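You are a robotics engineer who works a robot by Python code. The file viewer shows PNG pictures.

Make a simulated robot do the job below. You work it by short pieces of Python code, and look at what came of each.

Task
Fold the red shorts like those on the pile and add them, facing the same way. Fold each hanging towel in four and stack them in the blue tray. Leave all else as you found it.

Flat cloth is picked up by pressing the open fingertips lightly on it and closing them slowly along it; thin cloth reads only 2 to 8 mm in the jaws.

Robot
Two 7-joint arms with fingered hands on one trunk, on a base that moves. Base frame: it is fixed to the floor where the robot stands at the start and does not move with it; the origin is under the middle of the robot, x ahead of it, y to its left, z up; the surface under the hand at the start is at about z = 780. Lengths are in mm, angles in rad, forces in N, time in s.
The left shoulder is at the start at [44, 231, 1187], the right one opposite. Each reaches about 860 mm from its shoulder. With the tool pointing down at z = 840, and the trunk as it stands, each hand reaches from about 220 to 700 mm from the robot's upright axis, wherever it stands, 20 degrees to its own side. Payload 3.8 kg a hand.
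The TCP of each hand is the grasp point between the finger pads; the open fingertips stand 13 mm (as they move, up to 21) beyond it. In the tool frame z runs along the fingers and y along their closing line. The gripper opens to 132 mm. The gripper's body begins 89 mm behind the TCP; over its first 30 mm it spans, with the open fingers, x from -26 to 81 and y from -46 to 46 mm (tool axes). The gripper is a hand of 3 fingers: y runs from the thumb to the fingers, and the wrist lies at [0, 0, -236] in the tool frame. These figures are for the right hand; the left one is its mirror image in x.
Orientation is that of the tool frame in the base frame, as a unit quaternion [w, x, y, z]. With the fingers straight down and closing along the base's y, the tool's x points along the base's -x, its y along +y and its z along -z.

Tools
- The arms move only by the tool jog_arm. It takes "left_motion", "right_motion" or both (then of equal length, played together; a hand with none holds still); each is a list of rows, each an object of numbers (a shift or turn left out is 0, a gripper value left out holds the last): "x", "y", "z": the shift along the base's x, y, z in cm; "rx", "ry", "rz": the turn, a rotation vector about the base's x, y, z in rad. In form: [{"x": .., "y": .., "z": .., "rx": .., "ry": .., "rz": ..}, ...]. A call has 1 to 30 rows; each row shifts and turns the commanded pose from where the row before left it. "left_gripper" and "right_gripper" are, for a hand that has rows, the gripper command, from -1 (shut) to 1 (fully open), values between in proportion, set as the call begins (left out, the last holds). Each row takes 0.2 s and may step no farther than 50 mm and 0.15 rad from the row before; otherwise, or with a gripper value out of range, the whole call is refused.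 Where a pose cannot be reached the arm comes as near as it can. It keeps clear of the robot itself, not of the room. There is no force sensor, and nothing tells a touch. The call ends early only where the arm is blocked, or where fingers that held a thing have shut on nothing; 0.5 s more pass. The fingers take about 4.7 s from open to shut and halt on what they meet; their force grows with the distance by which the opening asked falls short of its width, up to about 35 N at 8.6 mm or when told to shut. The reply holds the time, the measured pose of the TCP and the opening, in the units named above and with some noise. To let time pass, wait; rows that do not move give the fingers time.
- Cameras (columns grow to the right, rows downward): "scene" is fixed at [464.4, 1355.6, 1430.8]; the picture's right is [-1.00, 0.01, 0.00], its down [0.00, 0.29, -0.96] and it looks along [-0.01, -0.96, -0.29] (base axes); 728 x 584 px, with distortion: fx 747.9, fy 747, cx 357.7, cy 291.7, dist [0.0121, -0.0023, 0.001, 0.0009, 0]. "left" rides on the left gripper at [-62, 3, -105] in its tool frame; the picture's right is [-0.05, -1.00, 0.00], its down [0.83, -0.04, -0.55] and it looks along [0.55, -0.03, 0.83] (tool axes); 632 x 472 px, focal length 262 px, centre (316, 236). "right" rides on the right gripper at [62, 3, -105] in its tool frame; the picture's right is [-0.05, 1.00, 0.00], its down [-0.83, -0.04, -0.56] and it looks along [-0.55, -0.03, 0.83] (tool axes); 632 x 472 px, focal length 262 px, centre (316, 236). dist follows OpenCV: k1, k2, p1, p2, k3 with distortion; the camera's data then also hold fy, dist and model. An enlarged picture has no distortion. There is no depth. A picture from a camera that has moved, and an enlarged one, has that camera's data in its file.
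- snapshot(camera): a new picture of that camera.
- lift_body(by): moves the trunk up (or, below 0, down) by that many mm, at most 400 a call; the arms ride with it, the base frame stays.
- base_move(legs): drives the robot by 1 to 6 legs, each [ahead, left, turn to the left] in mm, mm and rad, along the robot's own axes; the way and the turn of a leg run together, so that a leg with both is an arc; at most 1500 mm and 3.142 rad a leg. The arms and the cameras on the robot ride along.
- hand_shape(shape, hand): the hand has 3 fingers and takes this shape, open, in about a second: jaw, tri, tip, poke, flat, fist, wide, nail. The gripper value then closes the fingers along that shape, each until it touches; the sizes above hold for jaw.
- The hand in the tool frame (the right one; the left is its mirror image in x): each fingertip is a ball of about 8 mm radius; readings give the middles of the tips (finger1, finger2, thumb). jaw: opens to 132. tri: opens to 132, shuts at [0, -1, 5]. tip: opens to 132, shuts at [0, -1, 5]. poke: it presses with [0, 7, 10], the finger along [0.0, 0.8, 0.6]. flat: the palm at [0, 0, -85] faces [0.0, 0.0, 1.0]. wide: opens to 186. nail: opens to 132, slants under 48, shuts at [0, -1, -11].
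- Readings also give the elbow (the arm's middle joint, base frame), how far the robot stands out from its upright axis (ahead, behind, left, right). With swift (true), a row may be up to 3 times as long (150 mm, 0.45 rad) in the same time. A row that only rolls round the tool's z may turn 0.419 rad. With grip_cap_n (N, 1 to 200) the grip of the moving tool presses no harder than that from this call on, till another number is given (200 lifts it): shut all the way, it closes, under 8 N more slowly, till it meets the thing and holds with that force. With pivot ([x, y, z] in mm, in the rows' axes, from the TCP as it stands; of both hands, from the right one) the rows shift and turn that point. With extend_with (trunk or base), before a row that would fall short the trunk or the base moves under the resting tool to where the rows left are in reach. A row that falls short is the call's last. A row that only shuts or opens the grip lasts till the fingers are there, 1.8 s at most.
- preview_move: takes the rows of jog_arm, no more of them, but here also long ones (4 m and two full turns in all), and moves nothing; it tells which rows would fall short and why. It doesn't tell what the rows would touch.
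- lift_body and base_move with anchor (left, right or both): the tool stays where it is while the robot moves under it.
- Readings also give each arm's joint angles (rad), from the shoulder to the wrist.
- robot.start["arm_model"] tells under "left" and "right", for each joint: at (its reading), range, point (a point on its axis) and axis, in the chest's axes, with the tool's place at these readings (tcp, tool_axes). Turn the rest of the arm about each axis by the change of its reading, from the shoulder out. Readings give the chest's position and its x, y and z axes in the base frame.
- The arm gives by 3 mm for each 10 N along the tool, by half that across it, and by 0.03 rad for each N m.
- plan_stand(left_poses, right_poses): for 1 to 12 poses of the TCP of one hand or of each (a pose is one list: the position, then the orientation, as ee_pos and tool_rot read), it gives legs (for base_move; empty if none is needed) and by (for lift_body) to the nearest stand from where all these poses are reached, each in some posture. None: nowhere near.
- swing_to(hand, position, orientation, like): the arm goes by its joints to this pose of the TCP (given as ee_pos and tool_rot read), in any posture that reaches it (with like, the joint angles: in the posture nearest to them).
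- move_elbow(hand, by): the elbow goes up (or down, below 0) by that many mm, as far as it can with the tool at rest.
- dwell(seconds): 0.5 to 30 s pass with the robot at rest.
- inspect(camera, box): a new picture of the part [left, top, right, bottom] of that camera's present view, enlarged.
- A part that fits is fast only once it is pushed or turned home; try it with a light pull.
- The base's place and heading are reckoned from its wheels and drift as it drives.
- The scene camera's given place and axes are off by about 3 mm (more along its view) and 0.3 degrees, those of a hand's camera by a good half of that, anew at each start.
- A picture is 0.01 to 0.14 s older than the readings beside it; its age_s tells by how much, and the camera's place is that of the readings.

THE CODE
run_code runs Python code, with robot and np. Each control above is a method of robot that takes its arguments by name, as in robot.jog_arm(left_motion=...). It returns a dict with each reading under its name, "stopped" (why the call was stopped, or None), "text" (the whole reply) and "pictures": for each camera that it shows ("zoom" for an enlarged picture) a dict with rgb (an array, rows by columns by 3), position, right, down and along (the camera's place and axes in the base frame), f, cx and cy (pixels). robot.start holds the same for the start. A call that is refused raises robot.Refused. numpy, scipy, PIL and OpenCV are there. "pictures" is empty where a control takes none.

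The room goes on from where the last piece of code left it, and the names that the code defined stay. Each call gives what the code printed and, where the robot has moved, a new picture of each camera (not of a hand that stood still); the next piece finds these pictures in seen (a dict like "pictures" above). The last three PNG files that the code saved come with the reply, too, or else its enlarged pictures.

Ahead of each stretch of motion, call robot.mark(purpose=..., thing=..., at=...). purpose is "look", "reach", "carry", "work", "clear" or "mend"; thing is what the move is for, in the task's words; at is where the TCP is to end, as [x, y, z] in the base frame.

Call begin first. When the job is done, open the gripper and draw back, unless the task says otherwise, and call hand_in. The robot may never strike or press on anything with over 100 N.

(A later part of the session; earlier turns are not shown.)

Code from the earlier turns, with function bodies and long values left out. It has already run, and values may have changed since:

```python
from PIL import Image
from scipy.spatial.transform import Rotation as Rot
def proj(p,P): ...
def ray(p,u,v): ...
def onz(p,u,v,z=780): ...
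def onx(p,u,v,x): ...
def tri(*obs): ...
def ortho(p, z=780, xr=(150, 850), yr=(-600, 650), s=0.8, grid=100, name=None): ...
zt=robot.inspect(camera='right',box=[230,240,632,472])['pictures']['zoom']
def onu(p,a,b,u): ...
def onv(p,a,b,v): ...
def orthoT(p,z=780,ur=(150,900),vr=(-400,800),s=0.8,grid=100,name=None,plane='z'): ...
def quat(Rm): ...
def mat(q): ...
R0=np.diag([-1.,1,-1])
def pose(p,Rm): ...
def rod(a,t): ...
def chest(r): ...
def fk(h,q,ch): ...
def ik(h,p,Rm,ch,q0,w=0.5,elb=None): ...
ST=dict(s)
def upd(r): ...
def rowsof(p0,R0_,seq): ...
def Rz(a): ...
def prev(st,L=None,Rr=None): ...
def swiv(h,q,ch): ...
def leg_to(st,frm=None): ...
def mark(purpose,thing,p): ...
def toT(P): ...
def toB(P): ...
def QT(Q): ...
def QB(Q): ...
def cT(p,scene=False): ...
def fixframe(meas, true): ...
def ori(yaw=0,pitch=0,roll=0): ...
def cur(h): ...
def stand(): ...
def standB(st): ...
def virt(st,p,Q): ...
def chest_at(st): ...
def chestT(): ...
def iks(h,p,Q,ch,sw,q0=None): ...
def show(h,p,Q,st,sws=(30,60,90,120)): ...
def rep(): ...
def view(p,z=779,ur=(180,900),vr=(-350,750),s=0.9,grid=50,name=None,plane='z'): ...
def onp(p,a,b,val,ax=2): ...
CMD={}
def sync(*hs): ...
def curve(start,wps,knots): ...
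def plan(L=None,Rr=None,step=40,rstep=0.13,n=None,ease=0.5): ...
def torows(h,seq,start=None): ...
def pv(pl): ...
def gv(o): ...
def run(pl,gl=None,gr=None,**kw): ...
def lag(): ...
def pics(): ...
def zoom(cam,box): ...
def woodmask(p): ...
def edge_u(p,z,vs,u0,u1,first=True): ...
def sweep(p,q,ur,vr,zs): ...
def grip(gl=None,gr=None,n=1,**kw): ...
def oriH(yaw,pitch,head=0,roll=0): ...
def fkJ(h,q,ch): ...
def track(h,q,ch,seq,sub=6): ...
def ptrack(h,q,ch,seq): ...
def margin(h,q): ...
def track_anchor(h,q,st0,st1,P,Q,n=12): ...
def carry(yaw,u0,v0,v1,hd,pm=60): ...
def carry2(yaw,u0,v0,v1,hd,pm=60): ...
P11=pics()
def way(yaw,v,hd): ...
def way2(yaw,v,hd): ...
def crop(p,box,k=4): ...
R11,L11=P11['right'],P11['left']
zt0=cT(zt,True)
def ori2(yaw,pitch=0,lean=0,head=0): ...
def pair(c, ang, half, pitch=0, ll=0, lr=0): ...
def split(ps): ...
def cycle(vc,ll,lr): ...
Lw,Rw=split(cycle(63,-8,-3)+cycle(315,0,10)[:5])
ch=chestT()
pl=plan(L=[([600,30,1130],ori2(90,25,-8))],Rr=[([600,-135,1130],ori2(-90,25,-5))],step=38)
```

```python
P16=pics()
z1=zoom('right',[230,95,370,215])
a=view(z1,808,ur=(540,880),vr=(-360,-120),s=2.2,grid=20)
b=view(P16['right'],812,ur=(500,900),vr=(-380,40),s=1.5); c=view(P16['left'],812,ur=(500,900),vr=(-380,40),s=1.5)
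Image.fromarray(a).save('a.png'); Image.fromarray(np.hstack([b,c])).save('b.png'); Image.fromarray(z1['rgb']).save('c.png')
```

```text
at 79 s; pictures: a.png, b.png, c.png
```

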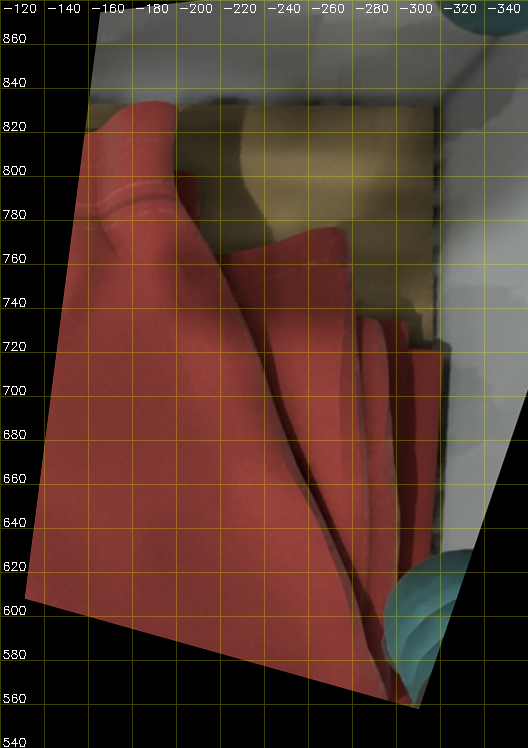

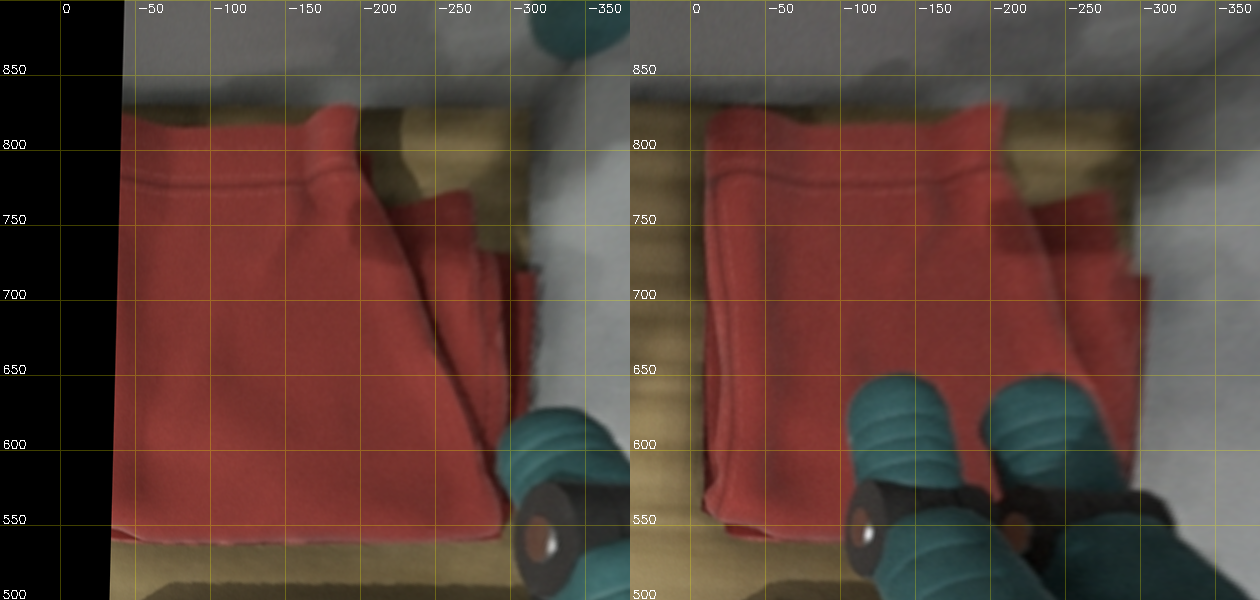

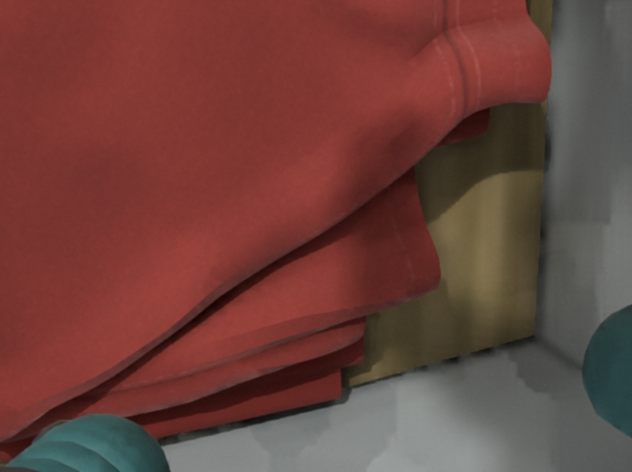

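```python
Lw,Rw=split([pair([628,35,1275],0,80,36,-8,-3),pair([686,62,1324],0,80,40,-7,-2)])
pl=plan(L=Lw,Rr=Rw,step=36)
print(pv(pl))
if 'every row' in pv(pl):
    r=run(pl); rep()
```

```text
8 rows: every row is in reach
t 81.3 stand [ 98.6 273.3 -22.2] stopped None chest z 1157.1
left [ 685.   142.3 1324.5] z [ 0.63 -0.12 -0.76] y [-0.77 -0.   -0.64] open 49.5 q [ 2.5   0.85 -1.48  1.27 -1.57  1.61  1.27] E [ 474.  443. 1395.] sw 70
right [ 686.3  -17.3 1324.8] z [ 0.64 -0.04 -0.77] y [ 0.77 -0.    0.64] open 50.2 q [ 2.55  0.74 -1.77  0.95 -1.11  1.22 -2.78] E [ 264.  -79. 1401.] sw 59
at 81 s; pictures: scene, right, left
```

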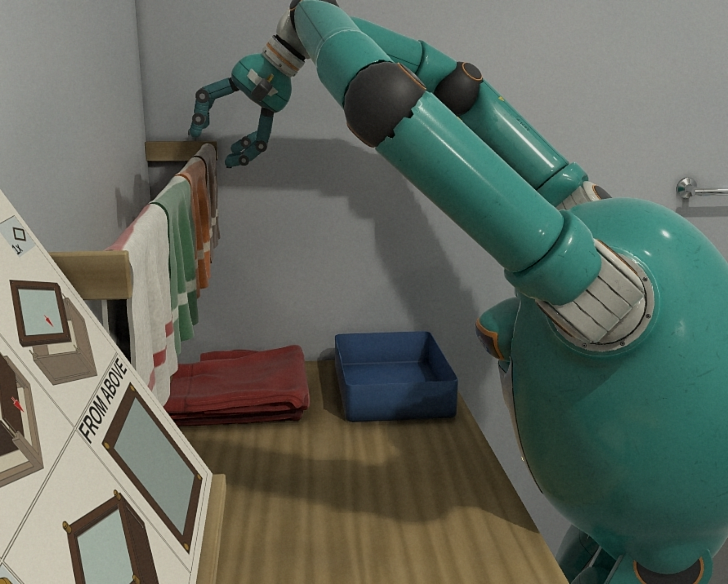

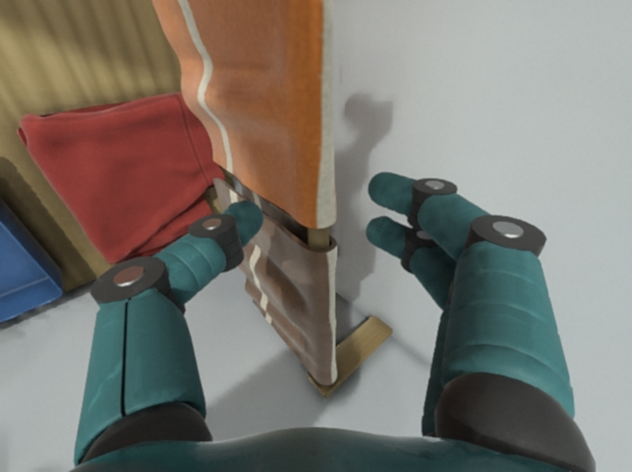

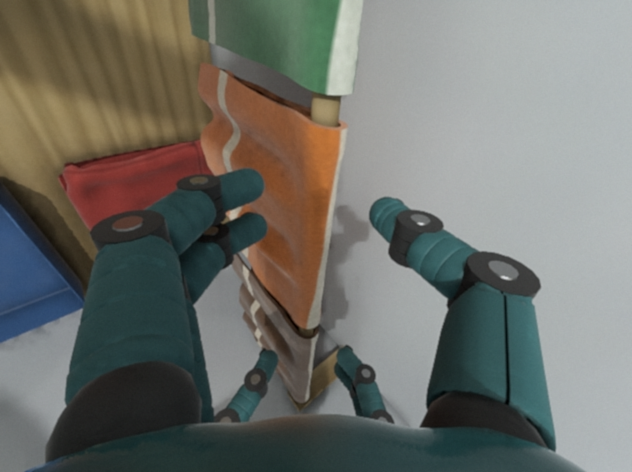

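```python
P17=pics()
zA=zoom('right',[280,205,360,265]); zB=zoom('left',[285,80,365,140]); zC=zoom('left',[266,303,346,363])
```

```text
at 81 s; pictures: 220_zoom.png, 221_zoom.png, 222_zoom.png
```

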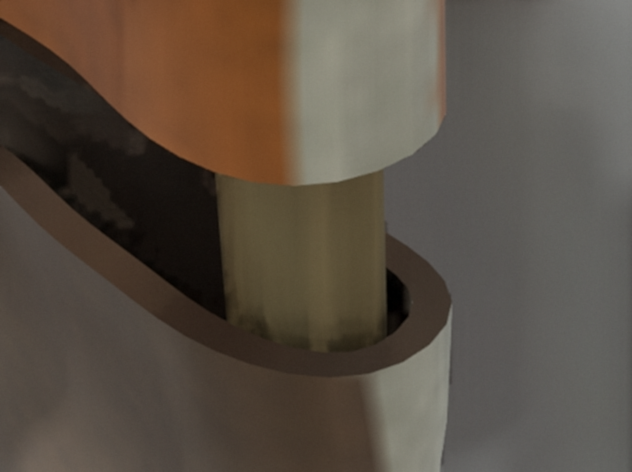

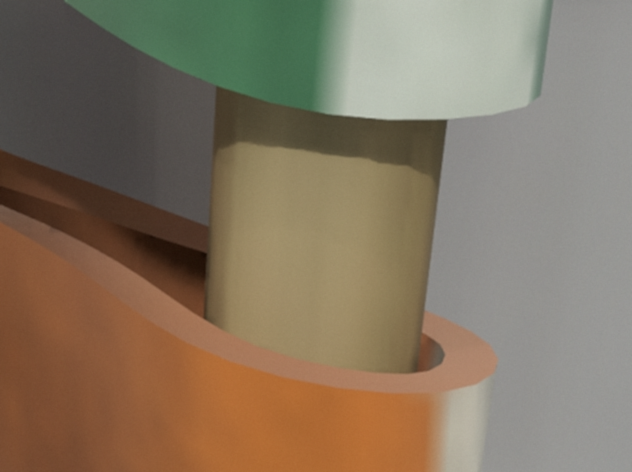

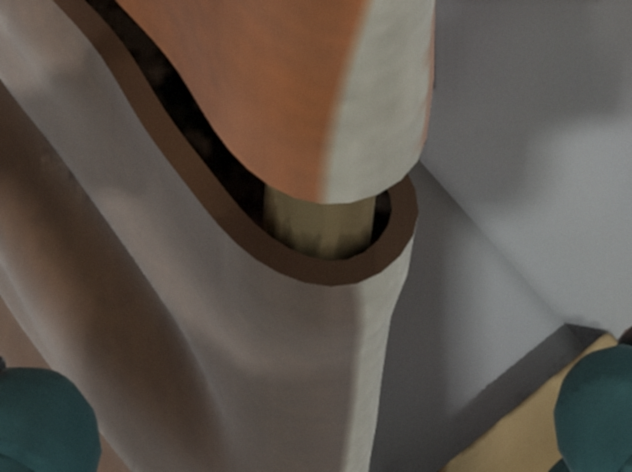

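```python
def rodfix(p,l,r,D):
    # l,r: pixels on the two silhouette edges; rod along v
    a=ray(p,*l)[[0,2]];b=ray(p,*r)[[0,2]];a/=np.linalg.norm(a);b/=np.linalg.norm(b)
    ang=np.arccos(a@b); m=(a+b)/np.linalg.norm(a+b); return p['position'][[0,2]]+m*(D/2/np.sin(ang/2))
X,e=tri((zA,300,184),(zC,330,204)); print('orange right edge top',X,e)
X,e=tri((zA,330,377),(zC,335,285)); print('brown left edge top',X,e)
for D in (18,19,20,22):
    print(D,rodfix(zA,(221,250),(384,250),D).round(1),rodfix(zB,(211,220),(433,220),D).round(1),rodfix(zC,(264,215),(374,215),D).round(1))
print('orange left edge',onp(zB,380,392,1283).round(),onp(zB,380,392,1278).round(),'green right',onp(zB,400,120,1280).round())
zS=zoom('scene',[170,100,290,196]); 
for h,v in(('left',142),('right',-17)):
    p,Q=cur(h); tips=p+np.array(ST[h+'_fingertips'])@Q.T; print(h,proj(zS,tips).round())
print(proj(zS,[[735,175,1268],[735,-55,1268],[743,175,1268]]).round())
Image.fromarray(zS['rgb']).save('a.png')
```

```text
orange right edge top [ 725.385  -64.062 1276.79 ] [0.3, 0.3]
brown left edge top [ 727.024  -88.888 1277.603] [0.1, 0.1]
18 [ 737.  1261.6] [ 741.7 1262.4] [ 735.2 1263.6]
19 [ 743.3 1253.7] [ 748.4 1254.9] [ 741.6 1256.2]
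20 [ 749.7 1245.7] [ 755.1 1247.5] [ 748.  1248.8]
22 [ 762.5 1229.7] [ 768.6 1232.7] [ 760.7 1234.1]
orange left edge [ 730.  164. 1283.] [ 735.  162. 1278.] green right [ 732.  181. 1280.]
left [[379. 353.]
 [386. 340.]
 [169. 170.]]
right [[222. 136.]
 [235. 127.]
 [422. 279.]]
[[ 85. 493.]
 [186. 380.]
 [ 52. 494.]]
at 81 s; pictures: a.png
```

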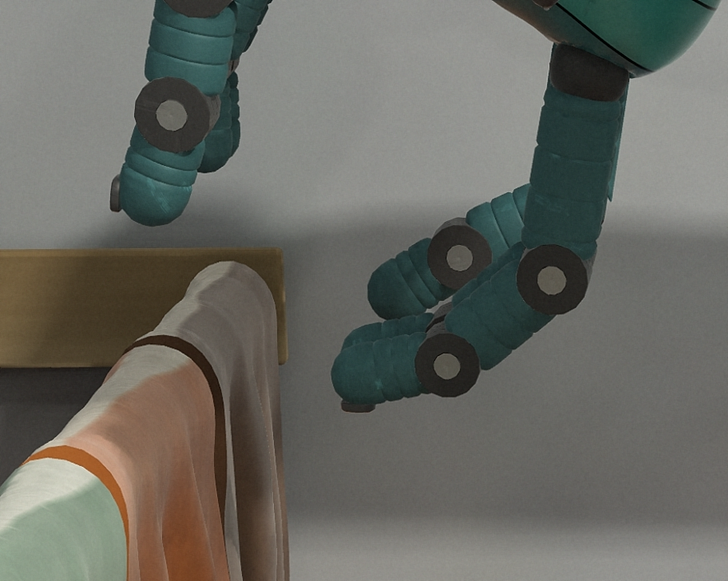

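```python
def axis_of(Q): return Q[:,2]
def rodpose(c,v,yaw,pitch,lean,back):
    Q=ori2(yaw,pitch,lean); return (np.array([c[0],v,c[1]])-back*Q[:,2],Q)
pl=plan(L=[rodpose((735.5,1268),128,90,39,-6,30),rodpose((735.5,1268),128,90,39,-6,2)],Rr=[rodpose((734,1267.5),-28,-90,39,0,30),rodpose((734,1267.5),-28,-90,39,0,2)],step=18)
print(pv(pl))
if 'every row' in pv(pl):
    r=run(pl,gl=46,gr=46); lag()
    mark('work','orange towel',[720,-28,1285])
    r=grip(0,0,grip_cap_n=12); lag()
    zS=zoom('scene',[150,110,270,215])
```

```text
5 rows: every row is in reach
left lag [-0.6 -0.4  0.7] rot [-0.004  0.002  0.001] open 46.2 tips [[-12.0, 30.9, 4.6], [12.2, 31.0, 4.4], [0.3, -31.4, 4.2]]
right lag [1.1 0.4 0.5] rot [ 0.003 -0.002 -0.002] open 44.6 tips [[12.2, 29.8, 4.5], [-12.8, 29.7, 5.1], [-0.7, -31.3, 3.6]]
[] None
left lag [-1.4 -0.1  0.4] rot [-0.006  0.004  0.002] open 17.5 tips [[-12.3, 17.4, 5.8], [12.8, 17.9, 5.9], [0.5, -19.7, 5.7]]
right lag [0.6 0.3 1. ] rot [ 0.004 -0.002 -0.003] open 15.8 tips [[11.8, 18.6, 6.2], [-11.9, 18.0, 5.6], [0.2, -18.3, 4.8]]
at 85 s; pictures: scene, right, left, 228_zoom.png
```

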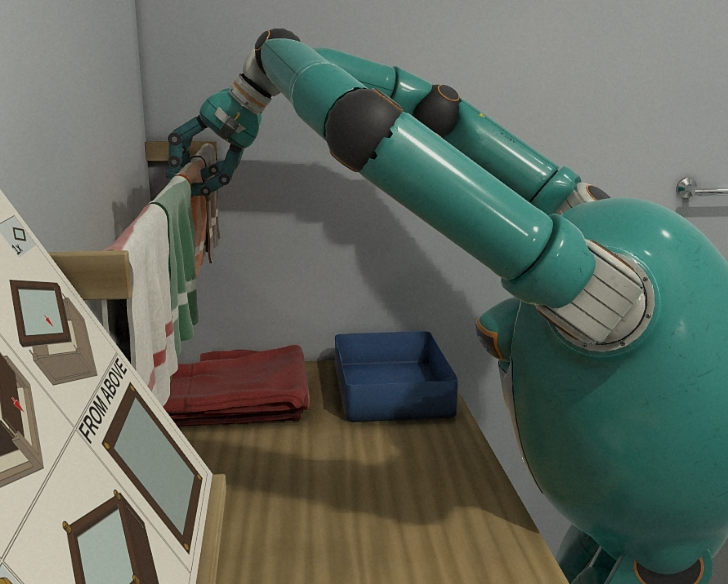

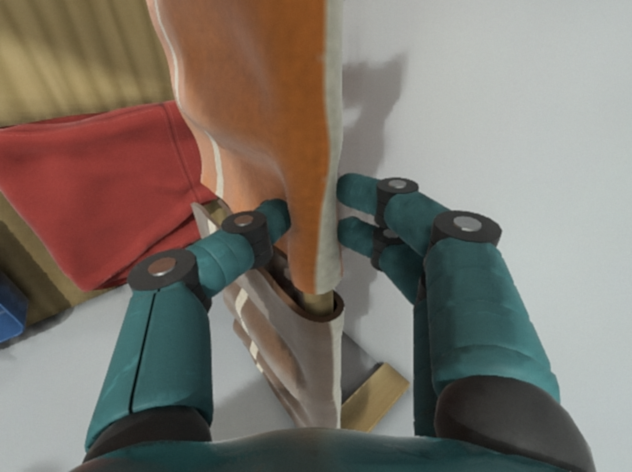

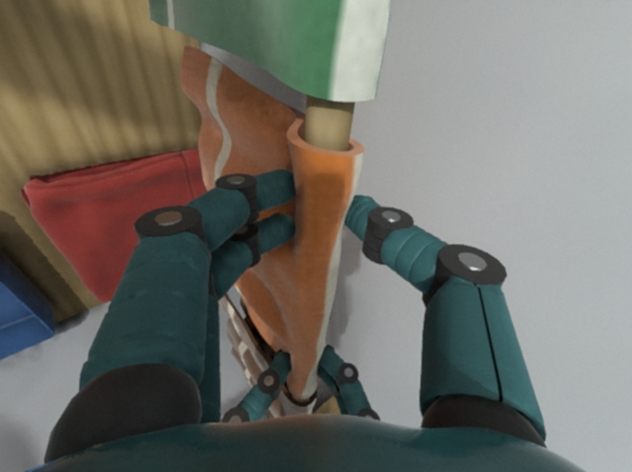

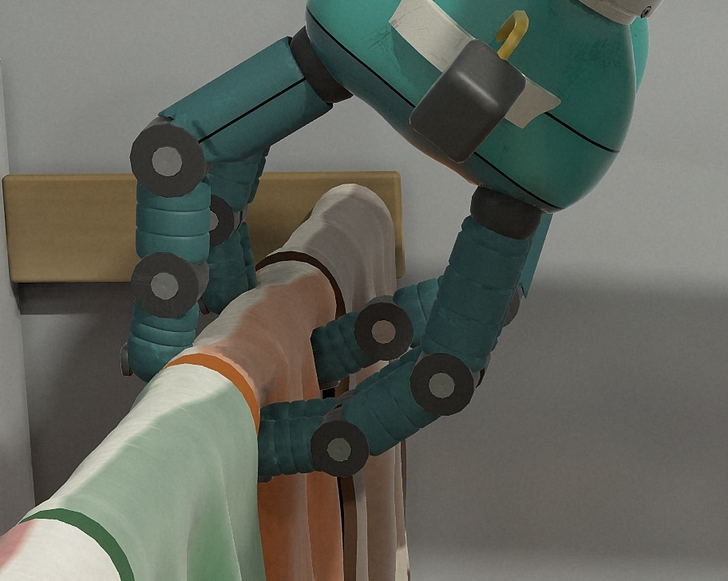

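```python
def back_off(d,n):
    return {h:[(CMD[h][0]-CMD[h][1][:,2]*d*(i+1)/n,CMD[h][1]) for i in range(n)] for h in('left','right')}
r=run(back_off(28,11)); lag()
zS=zoom('scene',[150,100,270,205])
```

```text
left lag [-0.8 -0.2  0.9] rot [-0.004  0.002  0.003] open 8.6 tips [[-12.2, 10.4, 4.3], [12.3, 10.5, 4.0], [0.1, -10.7, 3.3]]
right lag [0.8 0.7 1.4] rot [ 0.002 -0.004 -0.003] open 11.2 tips [[12.2, 10.0, 4.4], [-12.4, 10.3, 3.5], [-0.4, -9.9, 1.1]]
at 88 s; pictures: scene, right, left, 231_zoom.png
```

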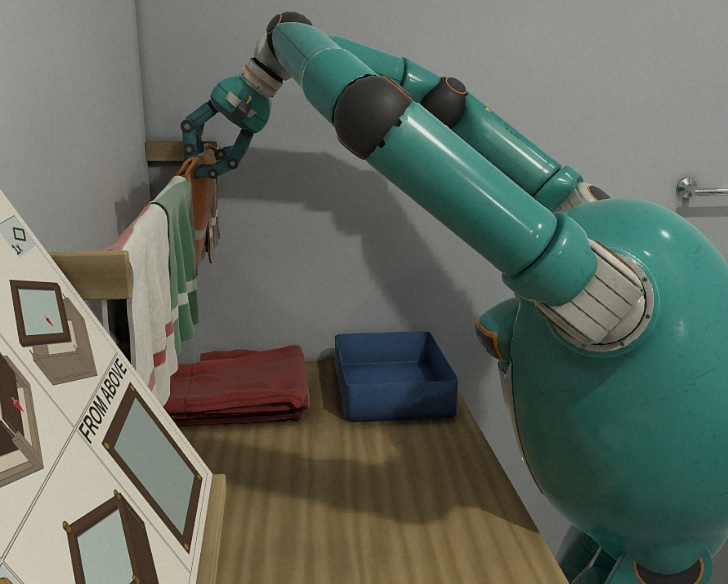

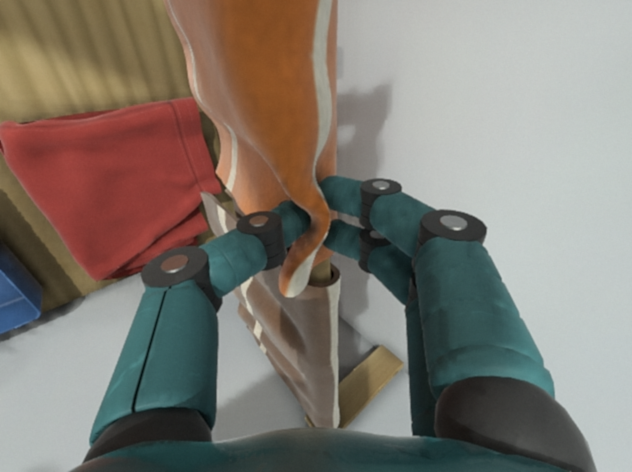

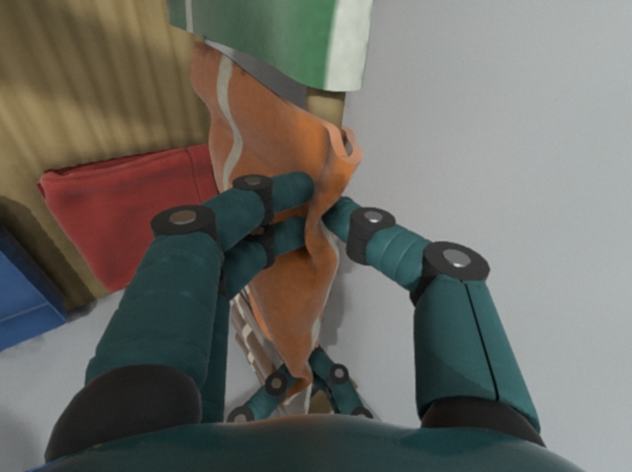

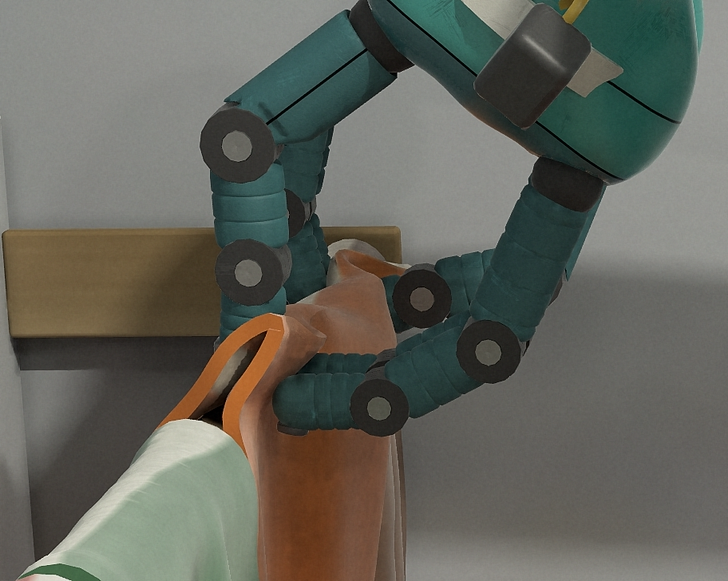

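```python
mark('carry','orange towel',[475,92,803])
Lw,Rw=split([pair([655,50,1348],0,78,40,-6,0),pair([555,52,1335],0,78,42,-6,0),pair([535,70,1270],0,78,42,-6,0),pair([590,150,1120],0,78,40,-5,0),pair([660,170,1010],0,78,38,-5,0)])
pl=plan(L=Lw,Rr=Rw,step=30)
print(pv(pl))
if 'every row' in pv(pl):
    r=run(pl); rep()
    zS=zoom('scene',[150,280,390,480])
```

```text
20 rows: every row is in reach
t 92.6 stand [ 98.5 273.3 -22.2] stopped None chest z 1157.2
left [ 659.   247.7 1011. ] z [ 0.61 -0.09 -0.79] y [-0.79 -0.   -0.62] open 8.6 q [ 2.09  1.17 -1.75  2.16 -2.03  1.3   1.91] E [ 527.  552. 1292.] sw 66
right [ 660.2   92.8 1011. ] z [ 0.61  0.   -0.79] y [ 0.79 -0.    0.61] open 8.6 q [ 2.23  0.67 -1.85  1.67 -1.82  0.81 -1.85] E [ 319. -102. 1310.] sw 55
at 93 s; pictures: scene, right, left, 236_zoom.png
```

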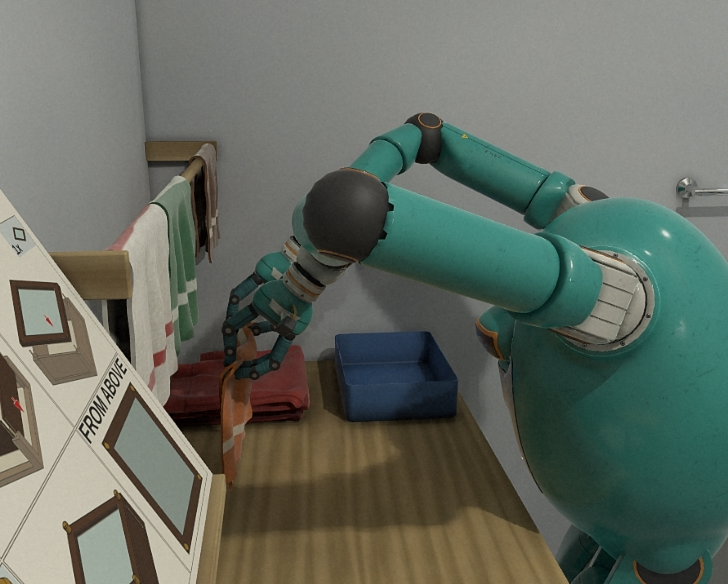

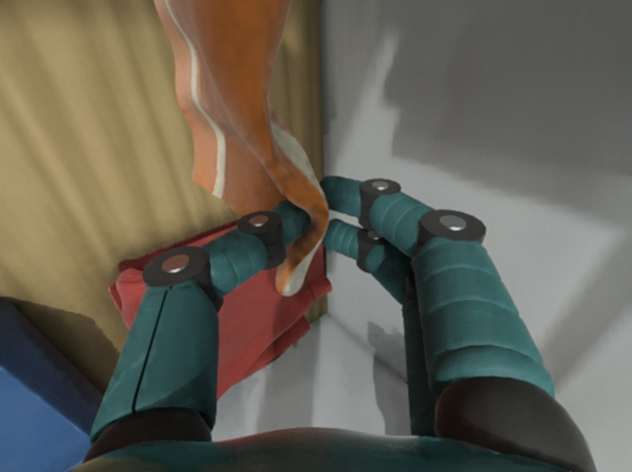

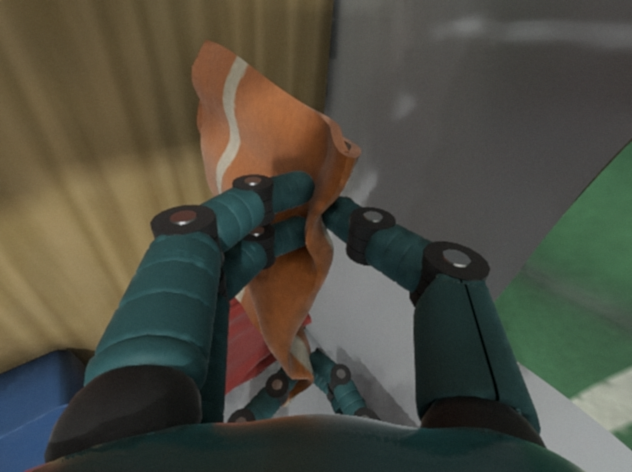

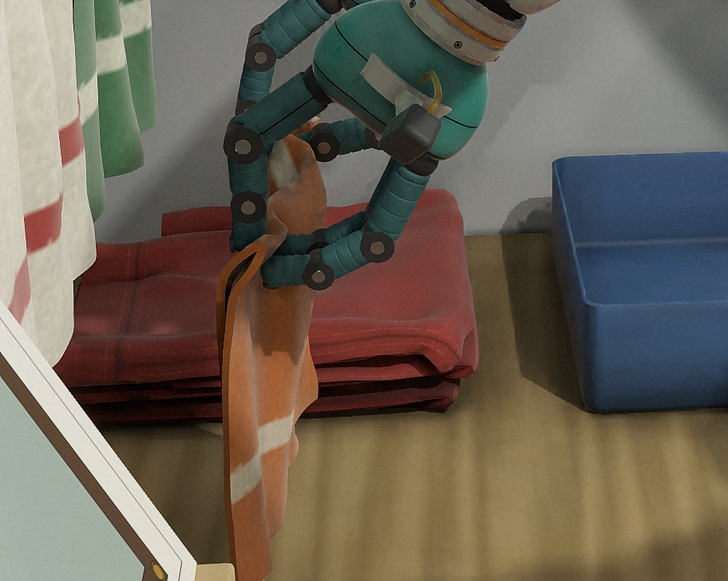

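```python
Lw,Rw=split([pair([645,170,975],0,78,37,-5,0),pair([552,170,878],0,78,32,-5,0),pair([464,170,801],0,78,22,-4,0)])
pl=plan(L=Lw,Rr=Rw,step=22)
print(pv(pl))
if 'every row' in pv(pl):
    r=run(pl); rep(); lag()
    zS=zoom('scene',[200,400,440,560])
```

```text
14 rows: every row is in reach
t 98.2 stand [ 98.5 273.3 -22.2] stopped None chest z 1156.4
left [463.  247.6 802.3] z [ 0.37 -0.06 -0.93] y [-0.93 -0.01 -0.37] open 8.6 q [ 1.7   0.78 -1.86  2.37 -2.32  1.41  2.51] E [ 560.  457. 1154.] sw 72
right [464.4  93.1 801.6] z [ 0.37  0.   -0.93] y [ 0.93 -0.    0.37] open 7.3 q [ 1.94  0.65 -2.02  2.12 -2.27  0.92 -1.33] E [ 333. -131. 1213.] sw 57
left lag [-1.  -0.4  1.3] rot [0.002 0.006 0.007] open 8.6 tips [[-12.2, 10.4, 4.3], [12.3, 10.5, 4.0], [0.1, -9.9, 2.3]]
right lag [0.4 1.1 0.6] rot [ 0.002  0.001 -0.002] open 7.3 tips [[12.9, 8.6, 3.8], [-11.2, 8.8, 4.2], [0.1, -10.9, 3.9]]
at 98 s; pictures: scene, right, left, 241_zoom.png
```

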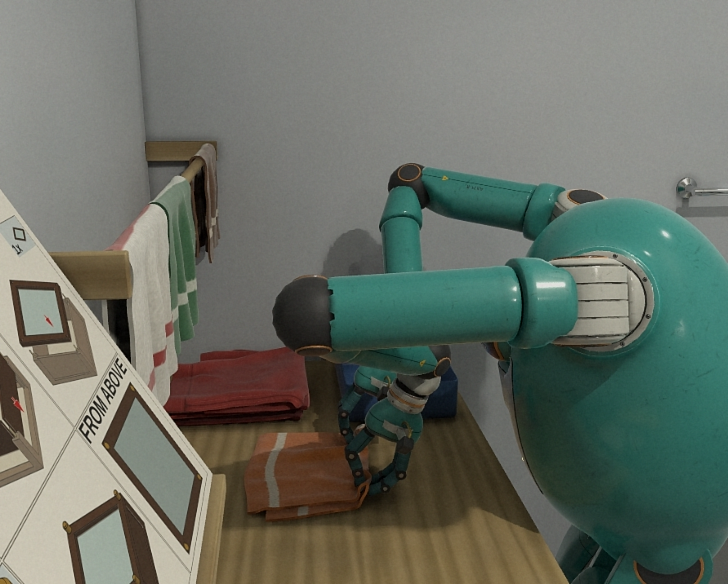

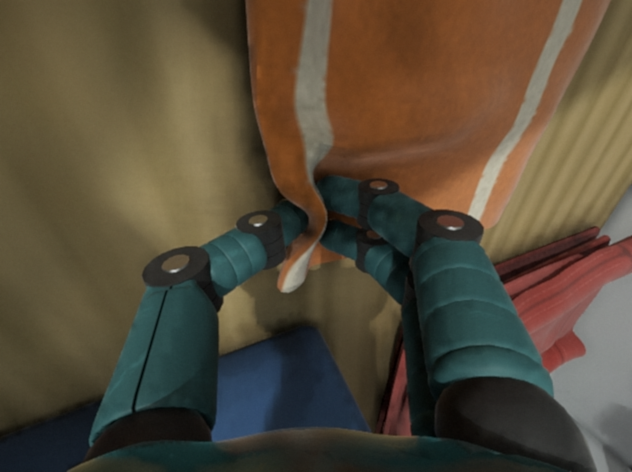

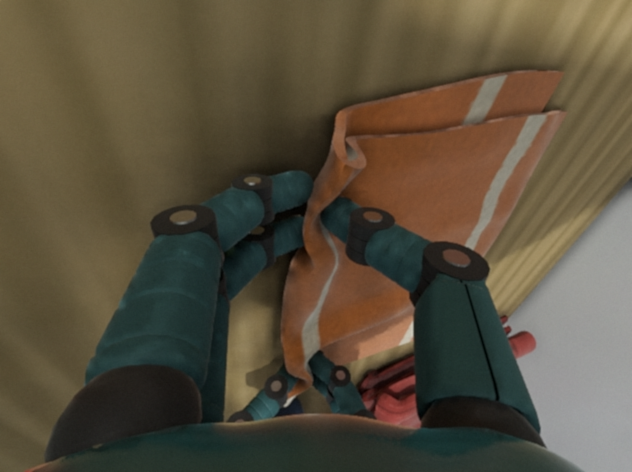

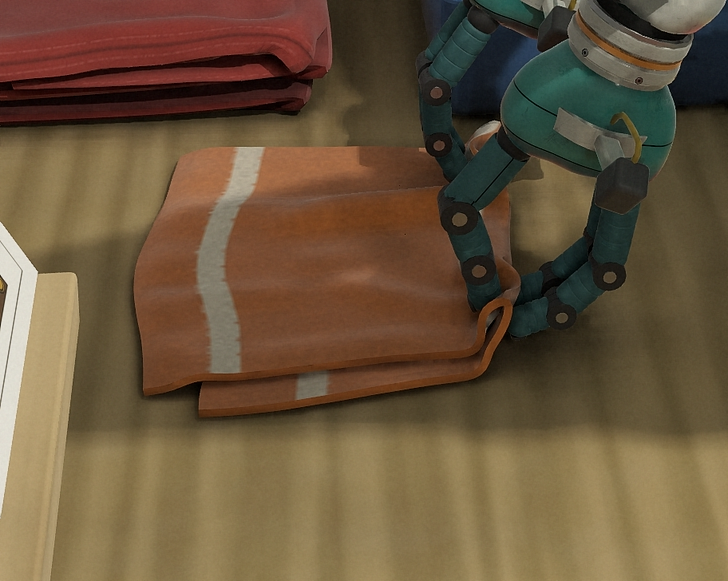

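```python
P19=pics()
a=view(zS,785,ur=(420,720),vr=(20,340),s=2.2,grid=20,name='a.png')
a=view(P19['left'],786,ur=(420,720),vr=(20,340),s=2.2,grid=20,name='b.png')
z1=zoom('right',[380,0,632,260]);Image.fromarray(z1['rgb']).save('c.png')
print(tri((zS,144,392),(P19['left'],564,112)),tri((zS,199,413),(P19['left'],562,72)))
```

```text
(array([657.765, 285.194, 771.141]), [3.2, 3.2]) (array([629.438, 308.681, 772.485]), [3.2, 3.2])
at 98 s; pictures: a.png, b.png, c.png
```

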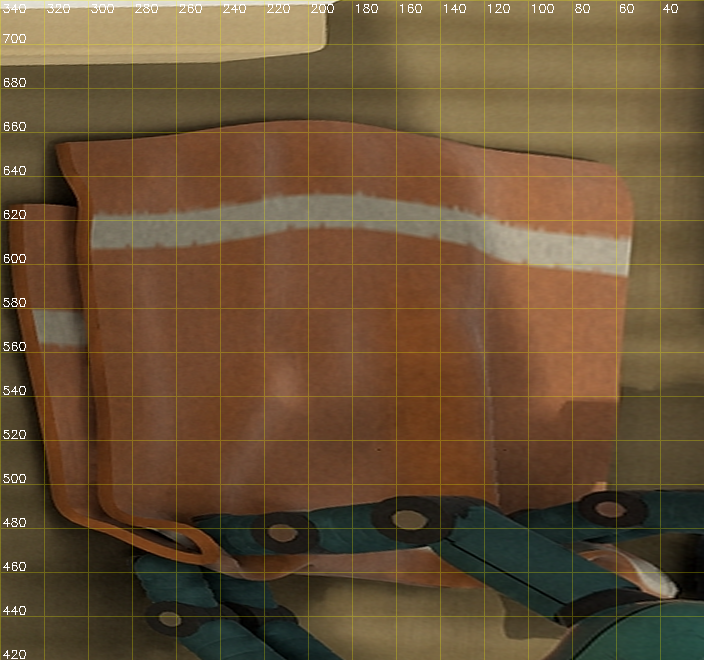

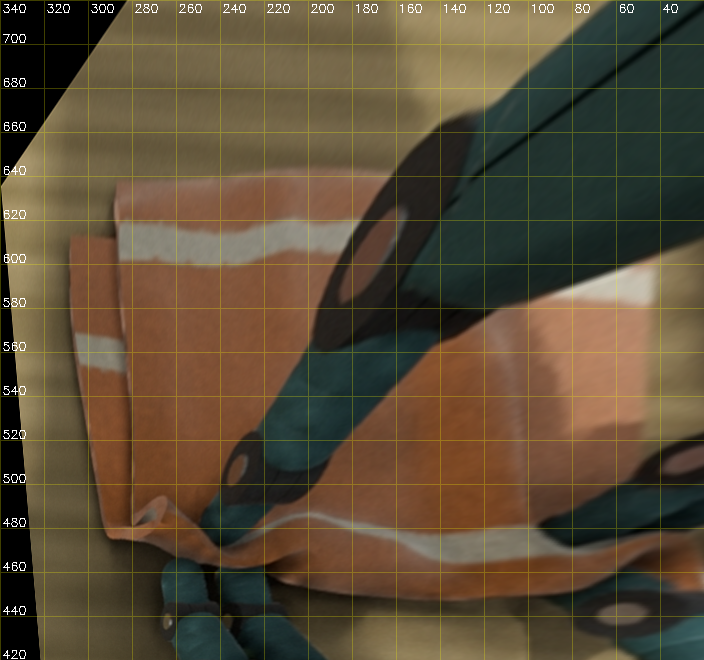

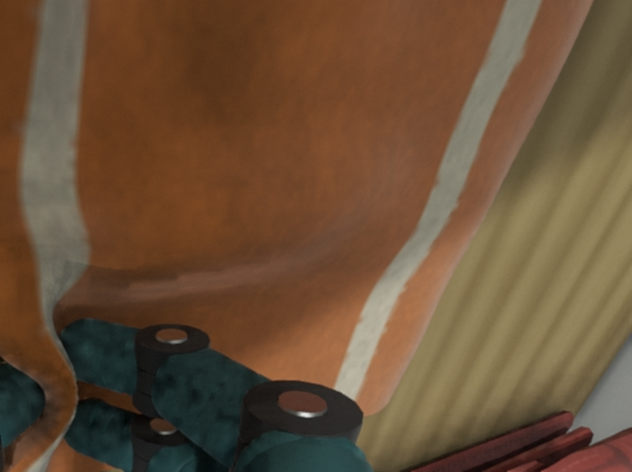

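```python
mark('clear','orange towel',[445,92,840])
Lw,Rw=split([pair([460,170,802],0,78,20,-4,0),pair([440,170,806],0,78,14,-4,0),pair([445,170,845],0,78,10,-4,0)])
pl=plan(L=Lw,Rr=Rw,step=12)
print(pv(pl))
if 'every row' in pv(pl):
    r=run(pl,gl=56,gr=56,grip_cap_n=30)
    mark('reach','orange towel',[480,168,796])
    Lw,Rw=split([pair([500,170,875],-45,82,5,-4,3),pair([552,168,870],-90,80,0,-3,3)])
    pl=plan(L=Lw,Rr=Rw,step=30); print(pv(pl))
    if 'every row' in pv(pl): r=run(pl)
    rep()
    zS=zoom('scene',[200,400,440,560])
```

```text
7 rows: every row is in reach
13 rows: every row is in reach
t 103.2 stand [ 98.5 273.3 -22.2] stopped None chest z 1157.2
left [631.2 167.2 871.7] z [-0.05  0.   -1.  ] y [-0.  1.  0.] open 56.1 q [ 1.82  0.76 -1.66  1.4  -1.34  1.26 -0.22] E [ 558.  439. 1198.] sw 70
right [472.7 168.9 871.1] z [ 0.05 -0.   -1.  ] y [ 0. -1.  0.] open 56.1 q [ 2.11  0.48 -1.85  1.82 -1.41  0.99 -0.29] E [ 355.  -64. 1261.] sw 57
at 103 s; pictures: scene, right, left, 250_zoom.png
```

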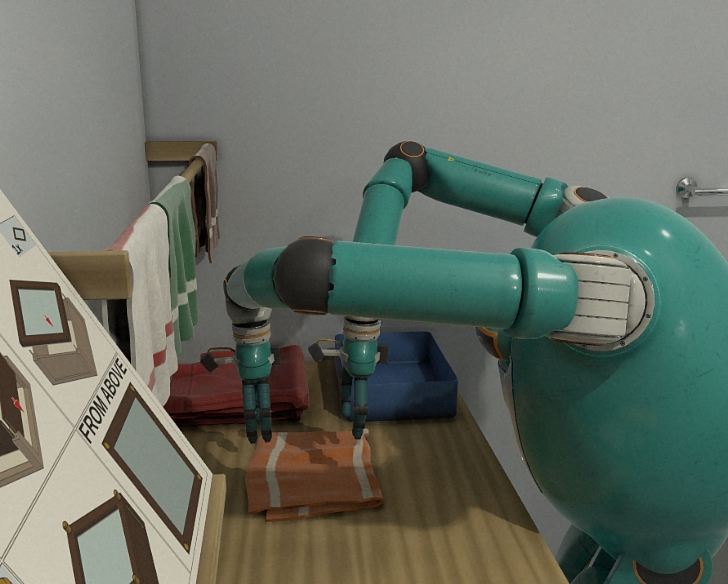

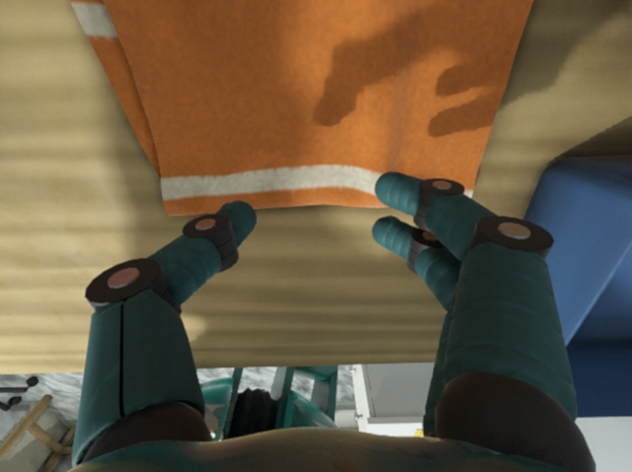

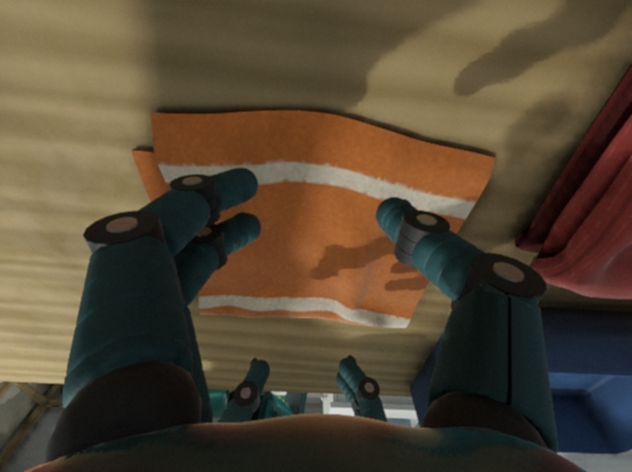

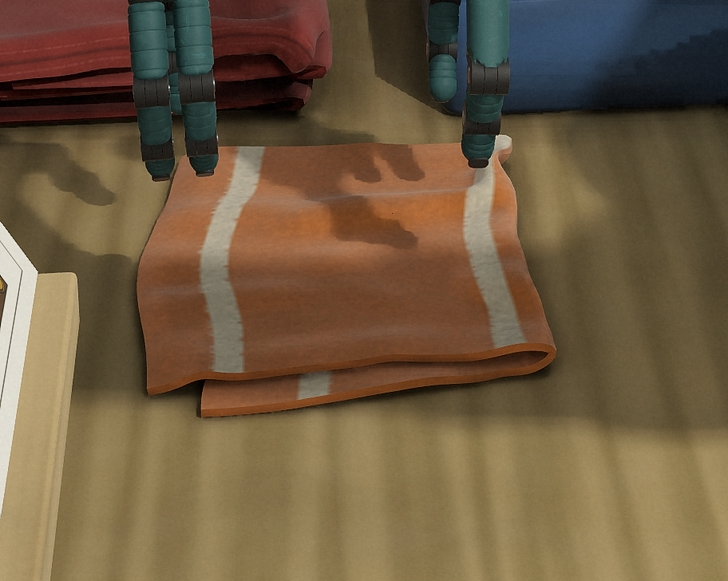

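```python
P20=pics()
a=view(P20['left'],786,ur=(420,700),vr=(20,340),s=2,grid=20); b=view(P20['right'],786,ur=(420,700),vr=(20,340),s=2,grid=20)
Image.fromarray(np.hstack([a,b])).save('a.png')
a=view(zS,783,ur=(420,720),vr=(20,340),s=2.2,grid=20,name='b.png')
z1=zoom('left',[110,80,520,387]); Image.fromarray(z1['rgb']).save('c.png')
```

```text
at 103 s; pictures: a.png, b.png, c.png
```

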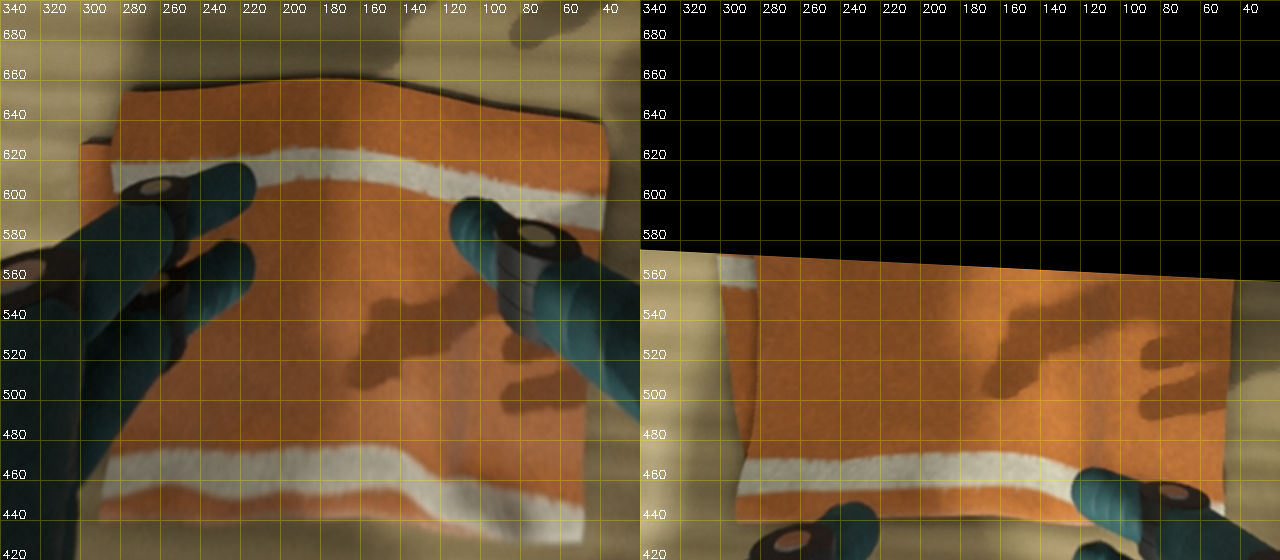

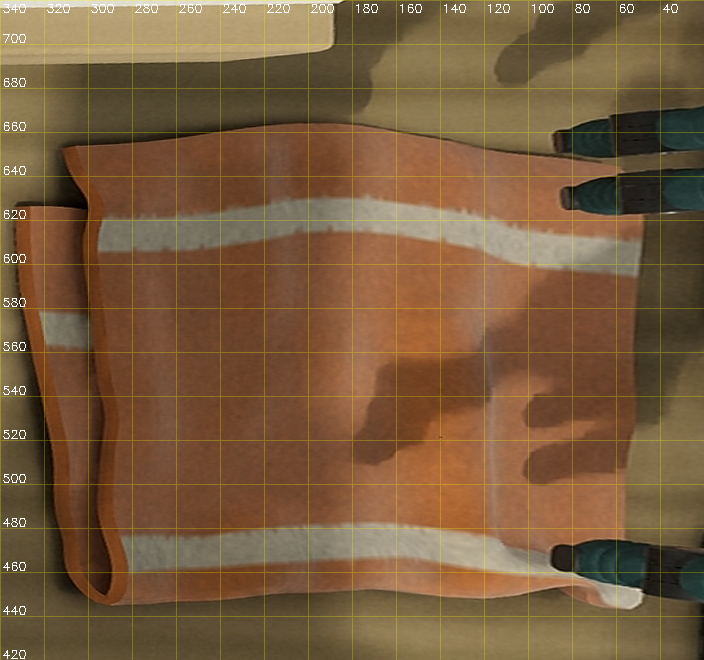

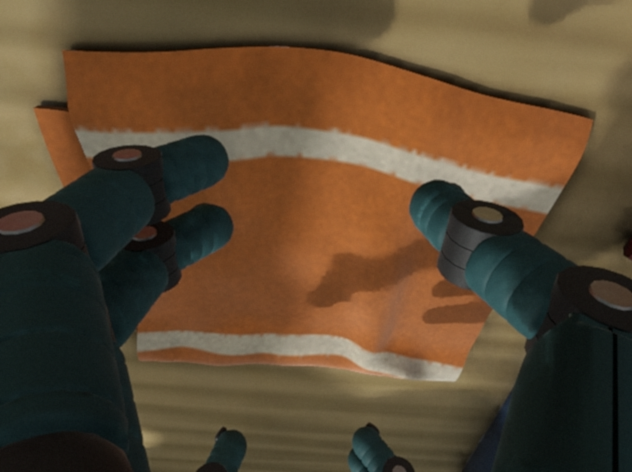

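```python
def pinch_poses(uL,vL,uR,vR,zL,zR,ang=-90):
    return (np.array([uL,vL,zL],float),ori2(90,-0.7,-2,ang)),(np.array([uR,vR,zR],float),ori2(-90,0.7,2,ang))
a=pinch_poses(610,170,470,169.5,808,807); b=pinch_poses(610,170,470,169.5,793.5,792)
pl=plan(L=[a[0],b[0]],Rr=[a[1],b[1]],step=20); print(pv(pl))
if 'every row' in pv(pl):
    r=run(pl); lag()
    if all(1.0<(cur(h)[0]-CMD[h][0])[2]<6 for h in CMD):
        mark('work','orange towel',[470,170,796])
        r=grip(0,0,n=2); lag()
    zS=zoom('scene',[200,400,440,560])
```

```text
5 rows: every row is in reach
left lag [-0.7 -1.   3.1] rot [-0.002  0.003  0.006] open 56.1 tips [[-11.6, 36.0, 4.5], [12.0, 35.9, 5.1], [0.3, -37.1, 4.4]]
right lag [0.5 1.6 3.8] rot [-0.004 -0.004  0.002] open 56.4 tips [[12.2, 36.3, 5.4], [-11.9, 37.6, 5.3], [0.6, -36.9, 4.3]]
[] None
left lag [-1.  -0.5  4.1] rot [-0.002  0.003  0.004] open 8.9 tips [[-11.3, 8.4, 4.9], [12.1, 7.1, 5.4], [0.5, -14.5, 2.9]]
right lag [1.6 1.  3.9] rot [-0.003 -0.002 -0.   ] open 13.5 tips [[11.7, 8.4, 4.2], [-12.3, 9.3, 4.3], [-0.2, -15.1, 1.9]]
at 108 s; pictures: scene, right, left, 257_zoom.png
```

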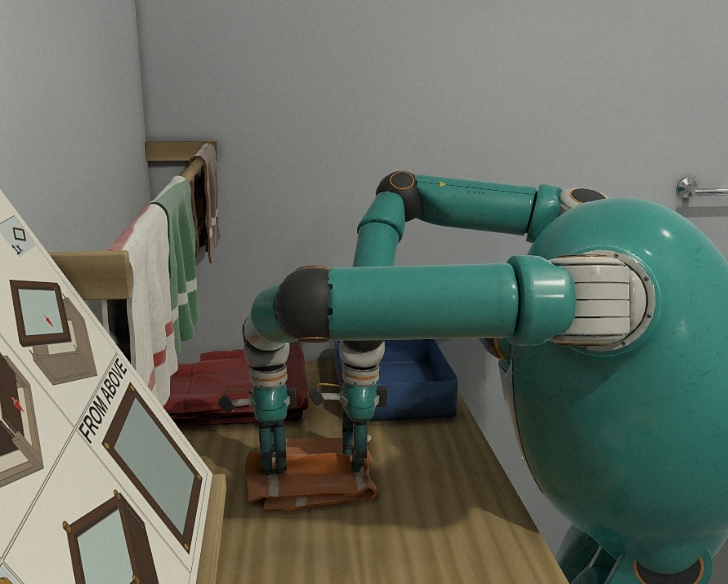

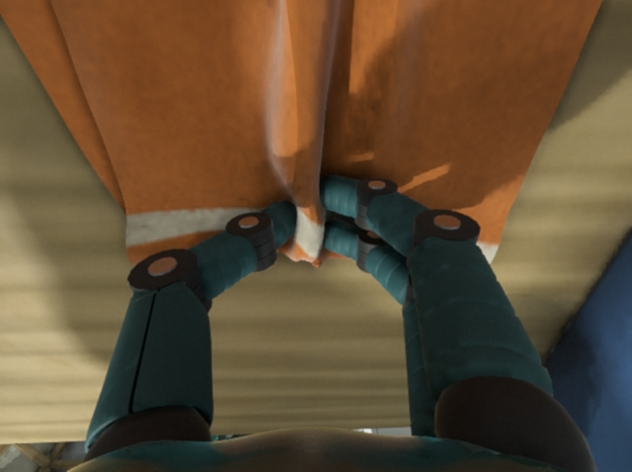

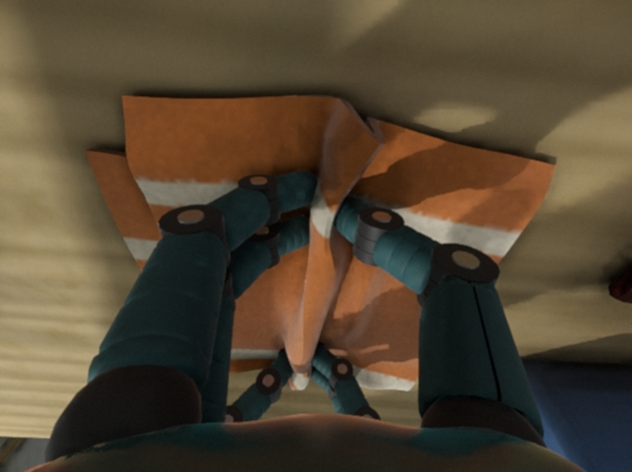

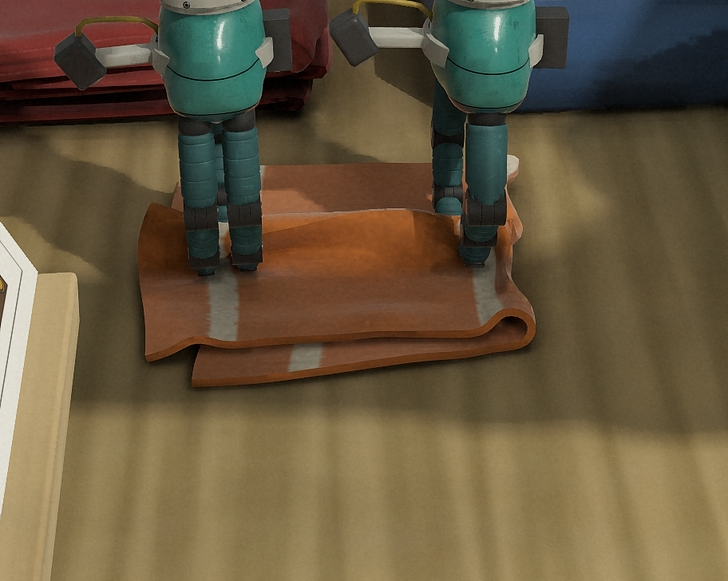

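```python
mark('carry','orange towel',[362,-225,805])
def pair2(c,ang,half,pitch,ll,lr): return pair(c,ang,half,pitch,ll,lr)
Lw,Rw=split([pair([535,168,880],-88,70,0,-2,2),pair([510,130,965],-68,70,0,-4,1),pair([470,0,985],-30,70,4,-11,-6),pair([432,-152,965],0,70,8,-18,-13)])
pl=plan(L=Lw,Rr=Rw,step=32); print(pv(pl))
o=track('right',ST['right_joint angles'],chestT(),pl['right']+[pair([432,-152,890],0,70,8,-18,-13)[1],pair([355,-152,805],0,70,5,-18,-13)[1]]); print('elbow v',[int(a['vmin']) for a in o[-5:]],'q7',[round(a['q'][6],2) for a in o[-5:]])
if 'every row' in pv(pl):
    r=run(pl); rep()
    zS=zoom('scene',[300,260,500,440])
```

```text
17 rows: every row is in reach
elbow v [-254, -259, -262, -264, -276] q7 [np.float64(-2.39), np.float64(-2.52), np.float64(-2.61), np.float64(-2.51), np.float64(-2.36)]
t 112.2 stand [ 98.5 273.3 -22.2] stopped None chest z 1157.4
left [430.6 -83.4 966.4] z [ 0.13 -0.31 -0.94] y [-0.99 -0.01 -0.14] open 8.6 q [ 2.24  0.25 -1.7   1.43 -1.39  0.96  2.01] E [ 464.  267. 1283.] sw 57
right [ 431.4 -220.7  965.5] z [ 0.14 -0.22 -0.97] y [ 0.99 -0.    0.14] open 11.9 q [ 2.04  1.45 -1.84  1.95 -1.59  1.24 -2.6 ] E [ 128. -263. 1278.] sw 67
at 112 s; pictures: scene, right, left, 262_zoom.png
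```

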